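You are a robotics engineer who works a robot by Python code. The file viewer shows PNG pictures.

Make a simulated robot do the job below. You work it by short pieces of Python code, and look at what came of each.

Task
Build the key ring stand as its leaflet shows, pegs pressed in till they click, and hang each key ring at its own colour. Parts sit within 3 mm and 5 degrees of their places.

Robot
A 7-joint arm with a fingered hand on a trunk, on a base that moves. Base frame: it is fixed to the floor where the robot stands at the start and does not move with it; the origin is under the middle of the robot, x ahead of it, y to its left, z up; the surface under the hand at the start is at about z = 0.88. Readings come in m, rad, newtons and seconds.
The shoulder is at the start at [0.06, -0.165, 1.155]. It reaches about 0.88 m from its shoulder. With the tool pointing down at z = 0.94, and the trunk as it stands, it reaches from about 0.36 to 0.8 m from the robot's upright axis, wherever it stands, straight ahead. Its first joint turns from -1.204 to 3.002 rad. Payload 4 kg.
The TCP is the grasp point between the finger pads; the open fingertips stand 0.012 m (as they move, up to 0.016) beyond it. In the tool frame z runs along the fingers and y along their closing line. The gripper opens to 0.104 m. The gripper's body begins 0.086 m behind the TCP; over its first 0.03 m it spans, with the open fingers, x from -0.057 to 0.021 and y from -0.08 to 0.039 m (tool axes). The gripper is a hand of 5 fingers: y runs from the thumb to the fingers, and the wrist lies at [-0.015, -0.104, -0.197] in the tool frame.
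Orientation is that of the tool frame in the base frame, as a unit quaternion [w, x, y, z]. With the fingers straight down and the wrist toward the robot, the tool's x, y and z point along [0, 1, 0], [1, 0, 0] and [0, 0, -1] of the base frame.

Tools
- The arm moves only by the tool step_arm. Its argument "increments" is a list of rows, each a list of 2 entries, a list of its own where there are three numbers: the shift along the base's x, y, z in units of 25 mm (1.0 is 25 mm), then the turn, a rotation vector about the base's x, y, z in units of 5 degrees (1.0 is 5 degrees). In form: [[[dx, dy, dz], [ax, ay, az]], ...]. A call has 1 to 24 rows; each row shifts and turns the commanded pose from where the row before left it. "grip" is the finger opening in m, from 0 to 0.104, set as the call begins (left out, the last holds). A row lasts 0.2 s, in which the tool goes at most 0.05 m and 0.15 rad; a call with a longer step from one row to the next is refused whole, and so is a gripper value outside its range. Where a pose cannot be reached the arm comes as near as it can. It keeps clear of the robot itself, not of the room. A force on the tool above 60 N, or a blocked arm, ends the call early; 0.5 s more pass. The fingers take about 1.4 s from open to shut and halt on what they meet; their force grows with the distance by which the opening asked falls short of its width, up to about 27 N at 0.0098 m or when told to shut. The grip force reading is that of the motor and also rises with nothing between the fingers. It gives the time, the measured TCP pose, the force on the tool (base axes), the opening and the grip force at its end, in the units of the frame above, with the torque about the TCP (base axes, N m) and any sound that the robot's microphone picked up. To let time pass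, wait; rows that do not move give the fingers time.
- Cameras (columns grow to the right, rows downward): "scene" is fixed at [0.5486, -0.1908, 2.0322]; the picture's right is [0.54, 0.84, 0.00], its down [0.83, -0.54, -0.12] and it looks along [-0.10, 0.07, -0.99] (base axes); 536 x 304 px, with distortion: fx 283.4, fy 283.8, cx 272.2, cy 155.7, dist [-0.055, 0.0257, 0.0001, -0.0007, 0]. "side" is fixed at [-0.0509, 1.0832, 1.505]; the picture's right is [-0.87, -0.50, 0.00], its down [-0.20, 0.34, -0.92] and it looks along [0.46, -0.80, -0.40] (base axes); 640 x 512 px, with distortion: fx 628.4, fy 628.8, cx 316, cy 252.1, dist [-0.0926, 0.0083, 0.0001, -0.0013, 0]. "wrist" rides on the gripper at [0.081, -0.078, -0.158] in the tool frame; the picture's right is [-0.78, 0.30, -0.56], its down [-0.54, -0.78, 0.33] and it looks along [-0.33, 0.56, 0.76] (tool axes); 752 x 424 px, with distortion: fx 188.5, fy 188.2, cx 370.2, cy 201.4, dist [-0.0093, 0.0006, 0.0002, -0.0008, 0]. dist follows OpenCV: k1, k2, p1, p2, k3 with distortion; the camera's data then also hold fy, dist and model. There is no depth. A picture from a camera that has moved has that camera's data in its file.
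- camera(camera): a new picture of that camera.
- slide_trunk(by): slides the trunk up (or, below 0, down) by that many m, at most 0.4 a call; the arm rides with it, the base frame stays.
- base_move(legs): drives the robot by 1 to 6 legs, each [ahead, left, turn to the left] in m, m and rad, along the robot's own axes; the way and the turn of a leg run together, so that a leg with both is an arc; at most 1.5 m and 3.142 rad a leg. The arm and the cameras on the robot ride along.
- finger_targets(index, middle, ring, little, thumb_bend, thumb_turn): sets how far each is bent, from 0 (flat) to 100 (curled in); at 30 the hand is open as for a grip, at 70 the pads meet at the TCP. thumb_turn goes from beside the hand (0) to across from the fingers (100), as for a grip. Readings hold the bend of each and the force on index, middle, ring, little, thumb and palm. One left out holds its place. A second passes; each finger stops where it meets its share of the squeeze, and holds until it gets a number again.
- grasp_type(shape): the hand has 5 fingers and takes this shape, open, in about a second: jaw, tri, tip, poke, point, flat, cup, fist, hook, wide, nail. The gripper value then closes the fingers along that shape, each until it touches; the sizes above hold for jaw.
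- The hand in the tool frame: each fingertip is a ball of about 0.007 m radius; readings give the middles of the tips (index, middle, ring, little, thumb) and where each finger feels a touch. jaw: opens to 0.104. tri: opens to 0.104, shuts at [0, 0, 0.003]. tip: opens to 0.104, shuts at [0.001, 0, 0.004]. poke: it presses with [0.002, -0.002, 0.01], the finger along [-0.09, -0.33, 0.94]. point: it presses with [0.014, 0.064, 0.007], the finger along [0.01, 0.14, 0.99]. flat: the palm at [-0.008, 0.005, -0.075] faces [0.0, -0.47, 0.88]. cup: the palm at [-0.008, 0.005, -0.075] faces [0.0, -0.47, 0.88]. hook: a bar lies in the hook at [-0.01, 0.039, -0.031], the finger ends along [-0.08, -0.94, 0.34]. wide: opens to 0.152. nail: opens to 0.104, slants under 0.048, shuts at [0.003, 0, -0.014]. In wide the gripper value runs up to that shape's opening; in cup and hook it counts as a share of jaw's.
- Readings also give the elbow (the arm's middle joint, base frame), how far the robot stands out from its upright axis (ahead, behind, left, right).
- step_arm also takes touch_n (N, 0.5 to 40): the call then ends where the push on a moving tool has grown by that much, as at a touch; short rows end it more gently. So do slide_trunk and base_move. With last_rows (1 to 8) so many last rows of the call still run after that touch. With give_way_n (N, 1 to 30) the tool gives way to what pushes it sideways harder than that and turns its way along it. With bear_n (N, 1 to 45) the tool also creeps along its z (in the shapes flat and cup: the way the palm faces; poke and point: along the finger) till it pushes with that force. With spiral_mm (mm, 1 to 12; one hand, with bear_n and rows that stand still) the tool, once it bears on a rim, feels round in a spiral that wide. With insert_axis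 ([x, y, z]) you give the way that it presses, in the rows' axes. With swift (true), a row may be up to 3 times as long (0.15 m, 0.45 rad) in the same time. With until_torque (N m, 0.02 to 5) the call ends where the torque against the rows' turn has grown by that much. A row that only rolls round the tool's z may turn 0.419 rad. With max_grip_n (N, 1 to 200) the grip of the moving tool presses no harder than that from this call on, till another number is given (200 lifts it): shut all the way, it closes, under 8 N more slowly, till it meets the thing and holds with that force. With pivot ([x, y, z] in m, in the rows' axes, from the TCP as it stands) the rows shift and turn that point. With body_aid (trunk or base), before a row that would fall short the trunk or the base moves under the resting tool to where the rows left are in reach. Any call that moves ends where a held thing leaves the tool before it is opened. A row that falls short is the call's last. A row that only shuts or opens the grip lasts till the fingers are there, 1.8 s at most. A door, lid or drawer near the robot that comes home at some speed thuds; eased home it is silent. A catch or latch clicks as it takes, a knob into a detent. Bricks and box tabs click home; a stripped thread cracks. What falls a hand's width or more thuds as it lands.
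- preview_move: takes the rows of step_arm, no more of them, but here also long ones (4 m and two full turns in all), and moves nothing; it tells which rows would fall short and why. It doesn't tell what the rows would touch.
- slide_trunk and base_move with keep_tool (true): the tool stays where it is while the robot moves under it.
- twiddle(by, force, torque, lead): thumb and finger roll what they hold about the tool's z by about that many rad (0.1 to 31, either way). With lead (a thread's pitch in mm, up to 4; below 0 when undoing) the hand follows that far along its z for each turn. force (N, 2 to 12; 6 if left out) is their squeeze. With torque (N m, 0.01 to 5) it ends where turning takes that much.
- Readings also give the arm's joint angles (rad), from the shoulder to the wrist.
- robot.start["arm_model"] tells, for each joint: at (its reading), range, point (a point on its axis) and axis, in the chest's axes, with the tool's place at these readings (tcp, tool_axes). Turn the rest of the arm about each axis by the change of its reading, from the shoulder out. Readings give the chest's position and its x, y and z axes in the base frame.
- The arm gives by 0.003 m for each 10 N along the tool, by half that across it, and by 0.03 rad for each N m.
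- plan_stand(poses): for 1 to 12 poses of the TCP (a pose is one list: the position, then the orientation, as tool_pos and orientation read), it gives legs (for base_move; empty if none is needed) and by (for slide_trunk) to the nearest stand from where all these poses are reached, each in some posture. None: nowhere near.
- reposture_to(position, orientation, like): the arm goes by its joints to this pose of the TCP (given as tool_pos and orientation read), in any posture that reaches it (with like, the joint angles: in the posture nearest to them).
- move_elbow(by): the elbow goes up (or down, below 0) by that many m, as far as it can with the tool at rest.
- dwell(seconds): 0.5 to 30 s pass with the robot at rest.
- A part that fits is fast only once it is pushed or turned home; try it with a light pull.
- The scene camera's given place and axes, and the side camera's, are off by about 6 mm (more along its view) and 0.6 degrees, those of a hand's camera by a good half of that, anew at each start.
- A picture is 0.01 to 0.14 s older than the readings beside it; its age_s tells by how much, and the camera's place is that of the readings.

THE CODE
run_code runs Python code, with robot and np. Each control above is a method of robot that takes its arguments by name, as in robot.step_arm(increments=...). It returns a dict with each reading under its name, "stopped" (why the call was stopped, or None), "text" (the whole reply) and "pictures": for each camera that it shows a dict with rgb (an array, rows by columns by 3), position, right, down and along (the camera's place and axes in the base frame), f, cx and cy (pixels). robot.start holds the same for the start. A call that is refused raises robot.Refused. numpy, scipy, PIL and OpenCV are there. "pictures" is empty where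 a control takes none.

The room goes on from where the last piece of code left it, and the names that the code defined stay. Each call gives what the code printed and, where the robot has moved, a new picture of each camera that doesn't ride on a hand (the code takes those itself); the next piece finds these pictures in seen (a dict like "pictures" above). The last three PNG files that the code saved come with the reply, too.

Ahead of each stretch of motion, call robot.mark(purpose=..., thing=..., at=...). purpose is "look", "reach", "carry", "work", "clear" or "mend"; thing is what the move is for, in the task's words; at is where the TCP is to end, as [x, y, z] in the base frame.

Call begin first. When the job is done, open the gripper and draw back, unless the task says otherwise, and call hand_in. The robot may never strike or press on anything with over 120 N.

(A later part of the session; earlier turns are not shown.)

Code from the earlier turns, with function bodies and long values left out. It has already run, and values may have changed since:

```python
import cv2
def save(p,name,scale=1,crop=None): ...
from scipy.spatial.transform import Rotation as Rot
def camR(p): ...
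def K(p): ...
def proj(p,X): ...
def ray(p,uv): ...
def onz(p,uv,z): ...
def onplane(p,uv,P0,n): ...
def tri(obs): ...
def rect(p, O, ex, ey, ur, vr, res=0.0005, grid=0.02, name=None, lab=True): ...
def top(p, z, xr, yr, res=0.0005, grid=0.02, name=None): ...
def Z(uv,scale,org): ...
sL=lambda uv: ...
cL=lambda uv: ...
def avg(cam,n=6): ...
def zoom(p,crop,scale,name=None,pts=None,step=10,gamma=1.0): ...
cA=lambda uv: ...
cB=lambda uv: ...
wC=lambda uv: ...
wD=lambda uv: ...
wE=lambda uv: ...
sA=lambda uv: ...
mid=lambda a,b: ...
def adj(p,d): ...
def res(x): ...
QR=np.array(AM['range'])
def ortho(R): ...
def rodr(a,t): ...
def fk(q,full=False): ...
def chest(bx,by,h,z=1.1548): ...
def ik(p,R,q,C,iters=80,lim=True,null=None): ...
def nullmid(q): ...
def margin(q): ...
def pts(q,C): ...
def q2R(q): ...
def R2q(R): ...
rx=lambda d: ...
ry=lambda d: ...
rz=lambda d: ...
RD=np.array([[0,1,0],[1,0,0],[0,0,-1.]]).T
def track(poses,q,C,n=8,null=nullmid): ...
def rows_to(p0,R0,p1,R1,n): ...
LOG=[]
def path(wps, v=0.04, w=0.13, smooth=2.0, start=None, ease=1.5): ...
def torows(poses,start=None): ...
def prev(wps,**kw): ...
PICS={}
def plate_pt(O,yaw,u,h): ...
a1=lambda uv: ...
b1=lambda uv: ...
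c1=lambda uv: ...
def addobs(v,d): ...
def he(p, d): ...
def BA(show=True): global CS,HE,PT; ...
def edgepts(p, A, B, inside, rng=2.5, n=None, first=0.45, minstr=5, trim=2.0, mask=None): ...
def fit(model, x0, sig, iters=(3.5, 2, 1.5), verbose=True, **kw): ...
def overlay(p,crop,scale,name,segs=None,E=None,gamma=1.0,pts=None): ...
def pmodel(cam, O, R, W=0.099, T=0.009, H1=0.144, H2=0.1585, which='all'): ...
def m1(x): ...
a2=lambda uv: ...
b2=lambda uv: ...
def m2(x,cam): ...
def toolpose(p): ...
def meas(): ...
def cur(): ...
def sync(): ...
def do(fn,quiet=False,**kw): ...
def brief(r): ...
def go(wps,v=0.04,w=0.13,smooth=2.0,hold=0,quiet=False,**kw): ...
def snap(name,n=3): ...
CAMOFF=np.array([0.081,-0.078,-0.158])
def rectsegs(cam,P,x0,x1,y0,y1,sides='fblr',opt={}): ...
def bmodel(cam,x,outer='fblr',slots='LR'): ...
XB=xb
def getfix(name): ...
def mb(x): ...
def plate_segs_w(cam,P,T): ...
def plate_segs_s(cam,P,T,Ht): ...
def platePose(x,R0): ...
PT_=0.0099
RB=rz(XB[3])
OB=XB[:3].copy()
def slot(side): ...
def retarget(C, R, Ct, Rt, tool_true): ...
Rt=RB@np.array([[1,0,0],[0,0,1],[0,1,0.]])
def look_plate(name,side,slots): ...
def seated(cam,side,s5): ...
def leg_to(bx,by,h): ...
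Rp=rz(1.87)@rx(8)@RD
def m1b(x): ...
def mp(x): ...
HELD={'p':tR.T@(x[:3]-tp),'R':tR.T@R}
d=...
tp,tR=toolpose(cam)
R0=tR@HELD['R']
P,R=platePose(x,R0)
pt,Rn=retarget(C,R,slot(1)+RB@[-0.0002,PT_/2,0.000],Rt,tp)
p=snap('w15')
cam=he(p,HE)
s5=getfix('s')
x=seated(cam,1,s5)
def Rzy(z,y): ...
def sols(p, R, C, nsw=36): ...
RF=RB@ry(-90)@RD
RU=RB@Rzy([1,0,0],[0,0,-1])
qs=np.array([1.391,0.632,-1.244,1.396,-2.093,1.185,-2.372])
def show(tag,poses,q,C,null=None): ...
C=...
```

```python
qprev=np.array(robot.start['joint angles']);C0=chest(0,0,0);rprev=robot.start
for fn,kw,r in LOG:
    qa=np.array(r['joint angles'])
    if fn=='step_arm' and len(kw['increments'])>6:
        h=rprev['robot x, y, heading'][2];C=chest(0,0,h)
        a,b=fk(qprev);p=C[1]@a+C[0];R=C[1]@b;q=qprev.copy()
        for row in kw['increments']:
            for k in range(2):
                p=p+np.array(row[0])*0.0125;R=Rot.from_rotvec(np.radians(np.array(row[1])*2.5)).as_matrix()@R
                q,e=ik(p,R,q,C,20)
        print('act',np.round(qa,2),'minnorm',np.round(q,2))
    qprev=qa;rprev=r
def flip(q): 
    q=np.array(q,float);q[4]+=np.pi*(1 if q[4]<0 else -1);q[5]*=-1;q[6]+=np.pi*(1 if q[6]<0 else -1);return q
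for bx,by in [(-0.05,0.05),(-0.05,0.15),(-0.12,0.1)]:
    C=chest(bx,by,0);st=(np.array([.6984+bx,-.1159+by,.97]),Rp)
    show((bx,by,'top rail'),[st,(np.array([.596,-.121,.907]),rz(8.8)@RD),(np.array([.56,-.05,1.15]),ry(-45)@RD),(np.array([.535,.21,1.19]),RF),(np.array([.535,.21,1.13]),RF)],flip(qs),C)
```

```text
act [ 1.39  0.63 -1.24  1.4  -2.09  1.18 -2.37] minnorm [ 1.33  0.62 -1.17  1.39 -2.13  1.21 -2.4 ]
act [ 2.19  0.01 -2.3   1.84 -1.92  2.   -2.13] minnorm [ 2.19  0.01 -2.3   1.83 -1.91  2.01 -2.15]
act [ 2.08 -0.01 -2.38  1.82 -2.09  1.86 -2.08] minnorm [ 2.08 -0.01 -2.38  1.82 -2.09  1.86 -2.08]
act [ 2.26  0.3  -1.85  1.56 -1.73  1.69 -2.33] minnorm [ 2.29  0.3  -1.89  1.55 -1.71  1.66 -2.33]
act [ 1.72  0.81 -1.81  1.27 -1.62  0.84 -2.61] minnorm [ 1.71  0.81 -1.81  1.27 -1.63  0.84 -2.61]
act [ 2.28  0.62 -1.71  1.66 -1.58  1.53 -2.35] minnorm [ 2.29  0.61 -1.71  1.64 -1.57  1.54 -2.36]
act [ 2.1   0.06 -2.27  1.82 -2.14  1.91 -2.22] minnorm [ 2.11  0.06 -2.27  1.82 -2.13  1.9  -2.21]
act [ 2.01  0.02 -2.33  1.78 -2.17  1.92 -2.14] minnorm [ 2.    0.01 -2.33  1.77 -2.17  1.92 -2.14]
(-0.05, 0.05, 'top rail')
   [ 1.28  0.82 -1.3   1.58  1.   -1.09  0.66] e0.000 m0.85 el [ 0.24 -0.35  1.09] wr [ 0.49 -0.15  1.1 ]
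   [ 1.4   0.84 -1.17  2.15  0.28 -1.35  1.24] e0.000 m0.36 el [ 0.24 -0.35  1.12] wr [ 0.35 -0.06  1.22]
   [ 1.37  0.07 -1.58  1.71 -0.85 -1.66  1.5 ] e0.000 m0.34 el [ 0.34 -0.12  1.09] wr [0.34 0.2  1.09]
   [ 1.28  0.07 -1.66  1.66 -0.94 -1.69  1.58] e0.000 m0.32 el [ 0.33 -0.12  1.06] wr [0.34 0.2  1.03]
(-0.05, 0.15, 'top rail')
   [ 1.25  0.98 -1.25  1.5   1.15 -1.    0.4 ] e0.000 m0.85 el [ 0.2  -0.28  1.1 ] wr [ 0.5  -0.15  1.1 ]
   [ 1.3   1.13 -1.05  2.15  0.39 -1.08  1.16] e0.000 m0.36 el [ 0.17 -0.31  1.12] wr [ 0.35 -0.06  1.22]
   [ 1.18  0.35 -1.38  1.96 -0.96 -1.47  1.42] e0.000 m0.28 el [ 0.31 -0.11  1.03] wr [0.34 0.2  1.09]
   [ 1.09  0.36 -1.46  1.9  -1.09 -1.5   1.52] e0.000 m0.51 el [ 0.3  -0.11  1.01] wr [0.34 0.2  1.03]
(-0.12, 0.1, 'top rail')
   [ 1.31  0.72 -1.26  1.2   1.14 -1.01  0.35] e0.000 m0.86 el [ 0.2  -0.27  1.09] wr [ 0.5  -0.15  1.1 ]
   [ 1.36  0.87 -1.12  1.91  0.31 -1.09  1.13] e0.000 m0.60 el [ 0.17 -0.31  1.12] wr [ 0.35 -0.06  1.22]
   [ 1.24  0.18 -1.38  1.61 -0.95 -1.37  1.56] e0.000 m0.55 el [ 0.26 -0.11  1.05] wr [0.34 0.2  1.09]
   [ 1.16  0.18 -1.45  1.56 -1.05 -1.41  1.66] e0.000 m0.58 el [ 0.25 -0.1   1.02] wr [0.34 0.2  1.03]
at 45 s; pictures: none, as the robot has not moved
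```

```python
def table_x(y): return 0.325-(y+0.565)*0.0545
def sdbox(P,lo,hi):
    d=np.maximum(np.maximum(np.array(lo)-P,P-np.array(hi)),0);return np.linalg.norm(d,axis=-1)
def armballs(q,C):
    tp,tR,ps,ax=fk(q,True);W=lambda a:np.array(a)@C[1].T+C[0]
    sh,el,wr=ps[1],ps[3],ps[5];B=[];r=[]
    for s in (0.5,0.75): B.append(sh+(el-sh)*s);r.append(0.05)
    for s in (-0.03,0.03): B.append(el+ax[3]*s);r.append(0.058)
    for s in (0.25,0.5,0.75): B.append(el+(wr-el)*s);r.append(0.047)
    for s in (-0.02,0.02): B.append(wr+ax[5]*s);r.append(0.05)
    B.append(tp+tR@CAMOFF);r.append(0.022)
    B.append(tp+tR@[-0.015,-0.06,-0.14]);r.append(0.04)
    return W(B),np.array(r)
def clear(q,C):
    B,r=armballs(q,C)
    Bt=B.copy();Bt[:,0]-=table_x(B[:,1]);dt=(sdbox(Bt,[0,-0.57,0],[0.6,0.51,0.884])-r).min()
    Bs=(B-OB)@RB;ds=min((sdbox(Bs,[-0.08,-0.13,-0.03],[0.08,0.13,0])-r).min(),(sdbox(Bs,[-0.04,-0.12,0],[0.062,0.12,0.136])-r).min(),(sdbox(Bs,[0.02,-0.12,0],[0.062,0.12,0.232])-r).min())
    Bc=(B[4:]-C[0])@C[1];dc=(sdbox(Bc,[-0.1,-0.11,-0.25],[0.125,0.11,0.07])-r[4:]).min()
    return dt,ds,dc
def sim(poses,q,C,n=8):
    mm=9;we=0;cl=np.full(3,9.);m6=9;qs_=[]
    for (p0,R0),(p1,R1) in zip(poses[:-1],poses[1:]):
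        rv=Rot.from_matrix(R1@R0.T).as_rotvec()
        for s in np.linspace(0,1,n+1)[1:]:
            q,e=ik(np.array(p0)+(np.array(p1)-p0)*s,Rot.from_rotvec(rv*s).as_matrix()@R0,q,C,15);we=max(we,e);mm=min(mm,margin(q));cl=np.minimum(cl,clear(q,C));m6=min(m6,abs(q[5]))
        qs_.append(q)
    return qs_,we,mm,m6,cl
A=np.array
Rr1=rz(8.8)@RD;Rr2=rz(7)@RD;Rmid=Rzy([.7,0,-.7],[0,1,0])
T_top=[(A([.596,-.121,.907]),Rr1),(A([.58,-.10,1.0]),Rr1),(A([.535,.0,1.19]),ry(-55)@RD),(A([.535,.21,1.19]),RF),(A([.535,.21,1.13]),RF),(A([.47,.21,1.13]),RF)]
T_low=[(A([.47,-.02,1.13]),ry(-60)@RD),(A([.612,-.377,.98]),Rr2),(A([.612,-.377,.907]),Rr2),(A([.60,-.36,1.02]),Rr2),(A([.48,-.15,1.09]),Rmid),(A([.465,.0,1.09]),RU),(A([.474,.2,1.085]),RU),(A([.474,.2,1.033]),RU),(A([.41,.2,1.033]),RU)]
for bx in (-0.03,-0.1):
  for by in (-0.1,-0.03,0.05):
    C=chest(bx,by,0);q,e=ik(*T_top[0],flip(qs),C)
    o=sim(T_top,q,C);print(bx,by,'top e%.3f m%.2f q6 %.2f'%o[1:4],o[4],np.round(o[0][-2],2))
    o=sim([T_top[-1]]+T_low,o[0][-1],C);print('      low e%.3f m%.2f q6 %.2f'%o[1:4],o[4],np.round(o[0][2],2),np.round(o[0][-2],2))
```

```text
-0.03 -0.1 top e0.013 m0.00 q6 1.27 [0.074  0.0141 0.162 ] [ 1.41 -0.4  -1.84  1.15 -0.67 -1.77  1.73]
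      low e0.067 m0.00 q6 0.99 [0.0881 0.0608 0.0981] [ 1.2   0.99 -1.2   1.52  1.12 -1.03  0.43] [ 1.6  -0.4  -1.65  1.32  0.73 -1.72 -1.35]
-0.03 -0.03 top e0.002 m0.00 q6 1.22 [0.0755 0.0218 0.1557] [ 1.47 -0.21 -1.87  1.45 -0.67 -1.87  1.71]
      low e0.001 m0.00 q6 0.83 [0.0881 0.0866 0.0976] [ 1.41  1.09 -1.49  1.4   1.36 -0.87  0.25] [ 1.83 -0.29 -1.81  1.61  0.95 -1.61 -1.14]
-0.03 0.05 top e0.000 m0.05 q6 1.13 [0.0755 0.0218 0.1204] [ 1.35  0.05 -1.75  1.72 -0.87 -1.8   1.59]
      low e0.014 m0.00 q6 0.81 [0.0882 0.0866 0.0704] [ 1.44  1.12 -1.54  1.2   1.58 -0.83 -0.05] [ 1.75 -0.05 -1.76  1.89  0.84 -1.71 -1.14]
-0.1 -0.1 top e0.034 m0.00 q6 1.17 [0.0717 0.0027 0.184 ] [ 1.33 -0.4  -1.71  0.87 -0.81 -1.53  1.82]
      low e0.041 m0.00 q6 0.94 [0.0881 0.064  0.168 ] [ 1.28  0.79 -1.22  1.16  1.18 -1.    0.25] [ 1.59 -0.4  -1.65  1.11  0.71 -1.55 -1.49]
-0.1 -0.03 top e0.000 m0.20 q6 1.13 [0.0756 0.0218 0.2047] [ 1.39 -0.21 -1.76  1.22 -0.76 -1.63  1.78]
      low e0.000 m0.11 q6 0.79 [0.0881 0.0866 0.1658] [ 1.47  0.86 -1.56  1.03  1.52 -0.84  0.06] [ 1.82 -0.27 -1.87  1.42  0.95 -1.44 -1.27]
-0.1 0.05 top e0.000 m0.29 q6 1.08 [0.0755 0.0218 0.1893] [ 1.29  0.05 -1.63  1.49 -0.92 -1.58  1.69]
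      low e0.000 m0.19 q6 0.77 [0.0881 0.0866 0.1358] [ 1.44  0.85 -1.49  0.76  1.69 -0.87 -0.28] [ 1.73 -0.01 -1.78  1.7   0.8  -1.55 -1.3 ]
at 45 s; pictures: none, as the robot has not moved
```

```python
p_,R_=cur()
robot.mark(purpose='clear',thing='second side panel',at=[0.55,0.35,1.21])
r=go([(p_+[0,0,0.001],R_)],smooth=0.1,hold=1,grip=0.124)
wp=[(p_+[0.002,0.04,0.01],R_),(A([0.515,0.365,1.11]),rx(15)@R_),(A([0.55,0.35,1.21]),rz(-4)@rx(50)@R_)]
r=go(wp,v=0.035)
p=snap('w16');save(p,'a.png',2)
robot.mark(purpose='reach',thing='light top rail',at=[0.596,-0.121,0.907])
r=do('base_move',legs=[leg_to(-0.085,0.03,0.0)]);print(r['robot x, y, heading'],cur()[0])
p=snap('w17');save(p,'b.png',2)
```

```text
t 46.7 | stopped None | tool_pos [0.5109, 0.3145, 1.0271] | ft_force [0.0, 0.1, 0.2] | moment [-0.01, 0.01, -0.02] | width 0.1243 | grip_force 0.2 | finger forces [0.0, 0.0, 0.1, 0.0, 0.0, 0.0] | joint angles [2.014, 0.016, -2.327, 1.78, -2.166, 1.922, -2.143] | elbow [0.3224, 0.2959, 1.2922]
   err mm [0.4 0.3 0.2] deg [0.06 0.23 0.07]
t 49.4 | stopped None | tool_pos [0.5508, 0.35, 1.2097] | ft_force [-0.8, -0.5, 0.2] | moment [0.03, -0.02, -0.01] | width 0.1243 | grip_force 0.1 | finger forces [0.0, 0.0, 0.0, 0.0, 0.0, 0.1] | joint angles [2.225, 0.318, -1.785, 1.45, -1.744, 1.677, -2.402] | elbow [0.2536, 0.2074, 1.3559]
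   err mm [-0.2  0.7  1.1] deg [0.4  0.31 0.06]
t 52.9 | stopped None | tool_pos [0.5086, -0.0278, 1.2092] | ft_force [-0.5, -0.3, 0.3] | moment [0.04, 0.02, 0.02] | width 0.1243 | grip_force 0.0 | finger forces [0.0, 0.0, 0.1, 0.0, 0.0, 0.0] | joint angles [2.225, 0.316, -1.785, 1.452, -1.745, 1.677, -2.398] | elbow [0.2397, -0.2218, 1.3513]
[-0.0837, 0.0288, -0.002] [ 0.5078 -0.0265  1.2108]
at 53 s; pictures: scene, side, a.png, b.png
```

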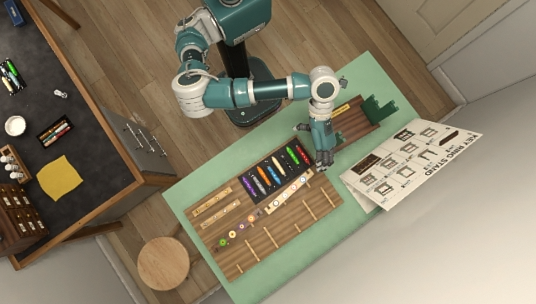

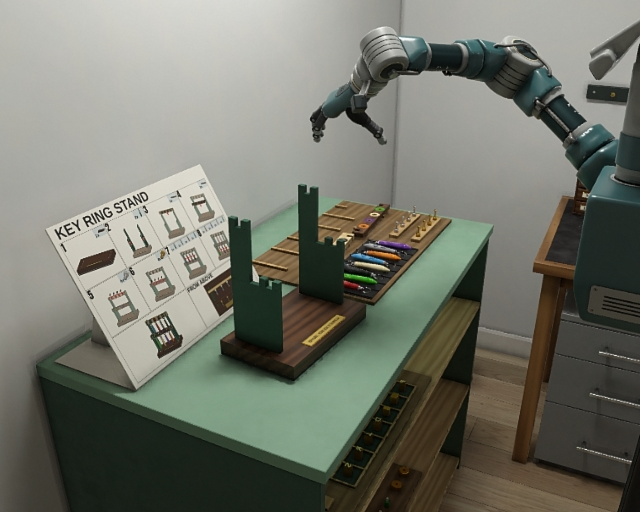

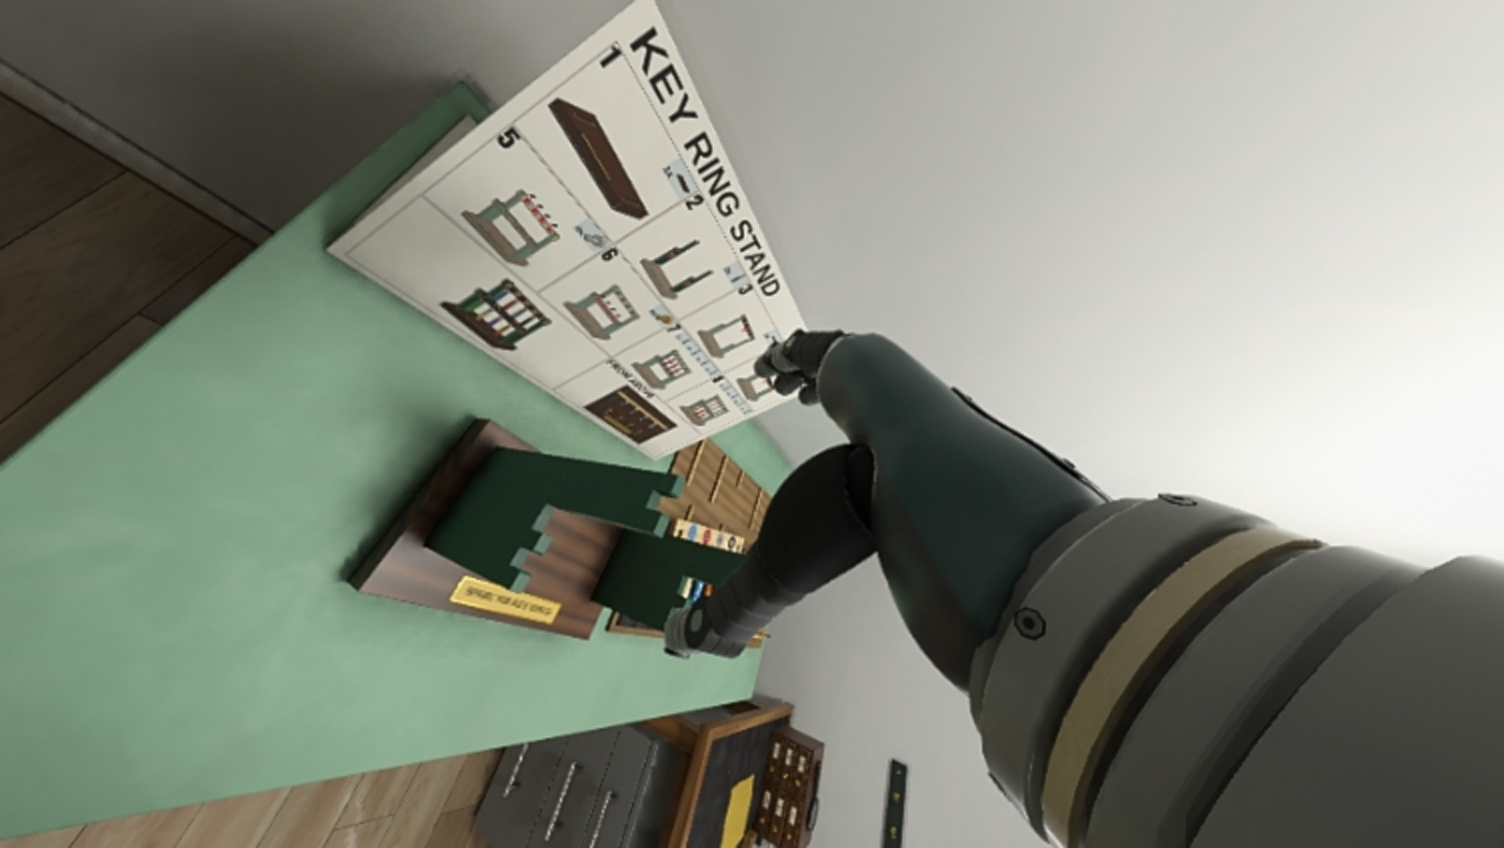

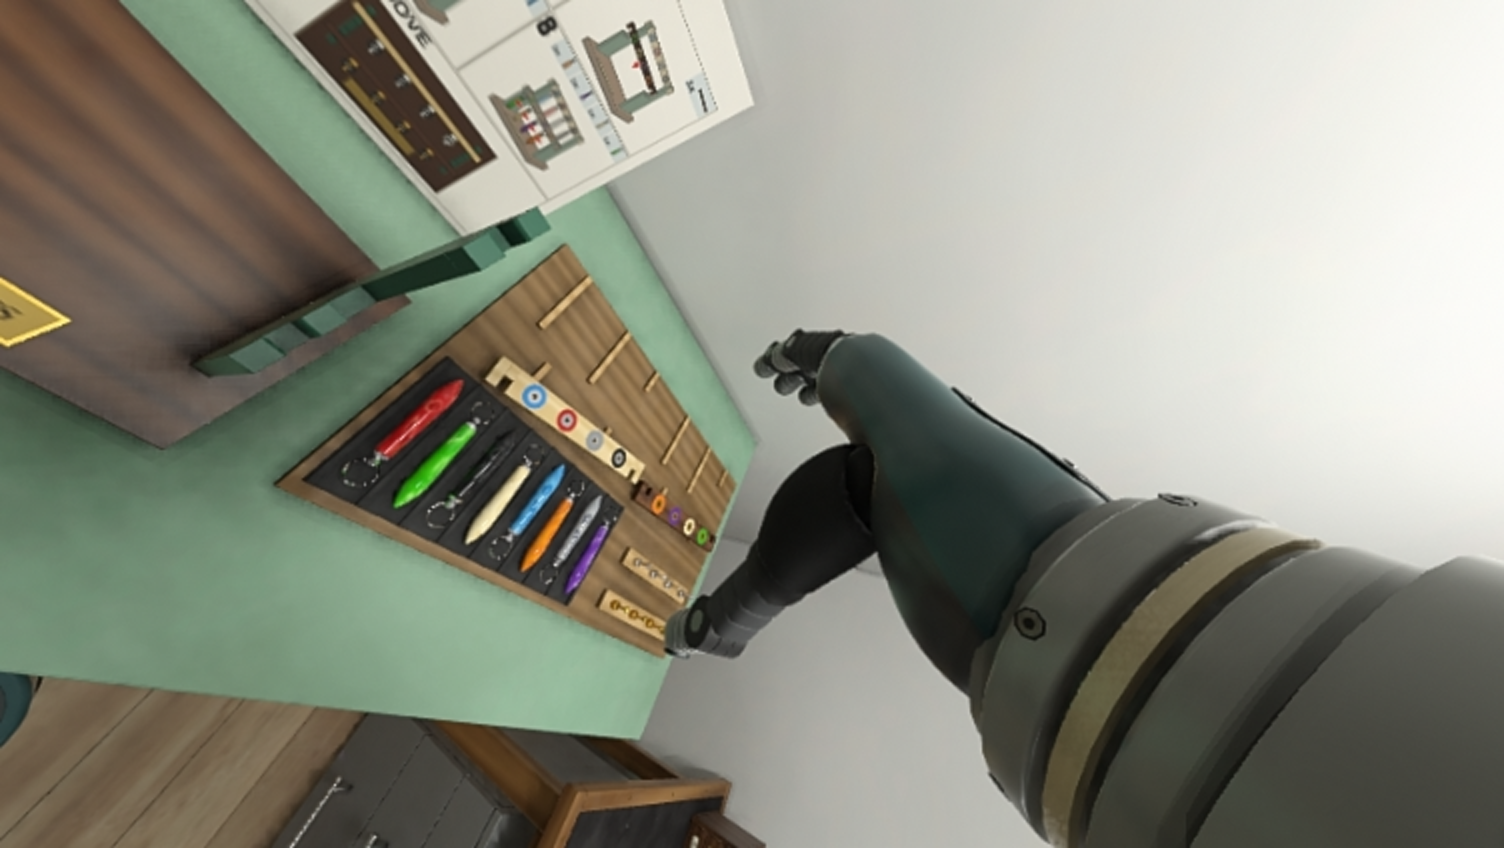

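```python
HM=np.zeros((424,752),np.uint8)
cv2.fillPoly(HM,[A([[366,186],[392,158],[440,162],[480,190],[560,243],[752,272],[752,424],[515,424],[486,385],[480,345],[440,290],[375,335],[326,333],[326,298],[368,268],[385,232],[408,220],[370,202]],np.int32)],1)
PM=HM.copy();cv2.fillPoly(PM,[A([[170,208],[263,124],[380,190],[440,220],[350,295]],np.int32)],1)
def railsegs(cam,C,R,g,opt={},parts='tbenN'):
    # rail axes: a along (toward its left end in the finished stand), v up, n out of the coloured face; C = middle of that face
    L,H,sy,nw,nd=g;P=lambda a,v,n=0:C+R@A([a,v,n]);c=P(0,0);o=[]
    if 't' in parts: o+=[(cam,P(-L/2,H/2),P(L/2,H/2),c,opt)]
    if 'b' in parts: o+=[(cam,P(-sy+nw/2,-H/2),P(sy-nw/2,-H/2),c,opt)]
    for s in (1,-1):
        if 'e' in parts: o+=[(cam,P(s*L/2,-H/2),P(s*L/2,H/2),c,opt)]
        if ('N' if s>0 else 'n') in parts:
            o+=[(cam,P(s*(sy-nw/2),-H/2),P(s*(sy-nw/2),-H/2+nd),c,opt),(cam,P(s*(sy+nw/2),-H/2),P(s*(sy+nw/2),-H/2+nd),P(s,0),opt),(cam,P(s*(sy-nw/2),-H/2+nd),P(s*(sy+nw/2),-H/2+nd),P(0,1),dict(opt,trim=1.5))]
    return o
def discsegs(cam,C,R,sp,rad,which=(0,1,2,3),opt={},k=8):
    o=[];P=lambda a,v,n=0:C+R@A([a,v,n])
    for i in which:
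        a0=(1.5-i)*sp
        for t in np.arange(k)*2*np.pi/k:
            e=A([np.cos(t),np.sin(t)]);m=A([a0,0])+rad*e;tt=0.0008*A([-e[1],e[0]])
            o.append((cam,P(*(m-tt)),P(*(m+tt)),P(a0,0),dict(opt,n=1,trim=9,first=0.6)))
    return o
Rlight=lambda yaw:rz(yaw)@A([[0,1,0],[1,0,0],[0,0,1.]]).T
Rdark=lambda yaw:rz(yaw+180)@A([[0,1,0],[1,0,0],[0,0,1.]]).T
def quad(cam,cx,cy,z,yaw,D,L,sides,opt):
    P=lambda a,b:A([cx,cy,z])+rz(yaw)@A([a,b,0]);return rectsegs(cam,P,-D/2,D/2,-L/2,L/2,sides,opt)
SP={'base':(list(XB),[.005,.005,.005,.5,.002,.002,.002,.001,.0005,.001]),
 'light':([0.5960,-0.1290,0.9094,8.8],[.005,.005,.005,.5]),'dark':([0.612,-0.3848,0.0,7.1],[.005,.005,.0001,.5]),
 'g':([0.2416,0.030,0.1046,0.0105,0.015,0.0477,0.0135],[.003,.002,.001,.001,.001,.001,.001]),
 'tray':([0.593,-0.2483,0.890,1.7,0.3363,0.556],[.005,.005,.005,.5,.005,.005]),
 'mat':([0.4985,-0.123,0.893,1.7,0.133,0.289],[.005,.005,.005,.5,.005,.005]),
 'br':([0.463,-0.411,0.899,1.7,0.022,0.181],[.005,.005,.005,.5,.002,.003]),'si':([0.523,-0.4093],[.005,.005])}
def unpack(x):
    d={};i=0
    for k,(v,s) in SP.items(): d[k]=x[i:i+len(v)];i+=len(v)
    return d,i
def scene(cam,d,what,mask=None):
    o=[];opt={'mask':mask};g=d['g']
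    for w in what.split():
        n,_,a=w.partition(':')
        if n=='base':
            ou,_,sl=a.partition('/');o+=[(m[0],m[1],m[2],m[3],dict(m[4],mask=mask)) for m in bmodel(cam,d['base'],ou,sl)]
        if n=='light': C,R=d['light'][:3],Rlight(d['light'][3]);o+=railsegs(cam,C,R,g[:5],opt)+discsegs(cam,C,R,g[5],g[6],opt=opt,k=4)
        if n=='dark': C,R=d['dark'][:3]+[0,0,d['light'][2]],Rdark(d['dark'][3]);o+=discsegs(cam,C,R,g[5],g[6],opt=opt,k=6)
        if n=='tray': o+=quad(cam,*d['tray'],a,dict(opt,first=0.4))
        if n=='mat': o+=quad(cam,*d['mat'],a,dict(opt,first=0.7))
        if n=='strips': o+=quad(cam,*d['br'],'fbl',opt)+quad(cam,*d['si'],*d['br'][2:],'fbl',opt)
    return o
VIEWS={'w0':('base:fblr/LR light tray:fl mat:fl strips',HM),'w1':('light dark tray:l',HM),'w2':('light tray:l',PM),'w3':('light tray:l',PM),
 'w5':('base:fbr/R',PM),'w6':('base:fb/R',PM),'w9':('light dark tray:flb mat:f strips',HM),'w10':('dark tray:r',HM),'w11':('dark tray:r',PM),'w12':('tray:flr mat:fl strips',PM),
 'w13':('base:fl/L',PM),'w16':('base:fl/',HM),'w17':('base:fr/ light dark tray:flb mat:fl strips',HM)}
x0=np.concatenate([A(v,float) for v,s in SP.values()]);d0,ns=unpack(x0);D0={}
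ims=[]
for k,(what,mask) in VIEWS.items():
    cam=he(PICS[k],HE)
    D0[k]=fit(lambda d:scene(adj(cam,d),d0,what,mask),np.zeros(6),[.002]*3+[.004]*3,iters=(5,2.5,1.5),verbose=False);print(k,D0[k])
    if k in ('w9','w12','w17'): ims.append(overlay(adj(cam,D0[k]),(0,0,400,400),4,k+'.png',fit.M,gamma=0.7))
```

```text
w0 [ 0.0001 -0.0006 -0.0008  0.0008 -0.002   0.0012]
w1 [ 0.0017  0.0005 -0.0009 -0.0009  0.0089  0.0009]
w2 [ 0.0009  0.0006  0.0001 -0.0037  0.0075  0.0016]
w3 [-0.0003  0.0006  0.0002 -0.0028  0.006   0.0022]
w5 [ 0.001   0.0034 -0.      0.0015  0.005  -0.0049]
w6 [ 0.0022  0.0045  0.0003 -0.0018  0.002  -0.007 ]
w9 [-0.0002  0.0056 -0.0014 -0.0059  0.0016 -0.004 ]
w10 [-0.0016  0.0021  0.0004  0.0028  0.0004 -0.001 ]
w11 [-0.0018  0.0009  0.0016 -0.0001  0.0018 -0.0001]
w12 [ 0.0091 -0.003   0.0024  0.0099  0.0184 -0.007 ]
w13 [ 0.0041  0.0037  0.003   0.0047  0.0022 -0.0095]
w16 [ 0.0001 -0.0008  0.0003 -0.0016  0.0005  0.001 ]
w17 [-0.0027  0.0014 -0.0038 -0.0047 -0.0084 -0.0029]
at 53 s; pictures: w9.png, w12.png, w17.png
```

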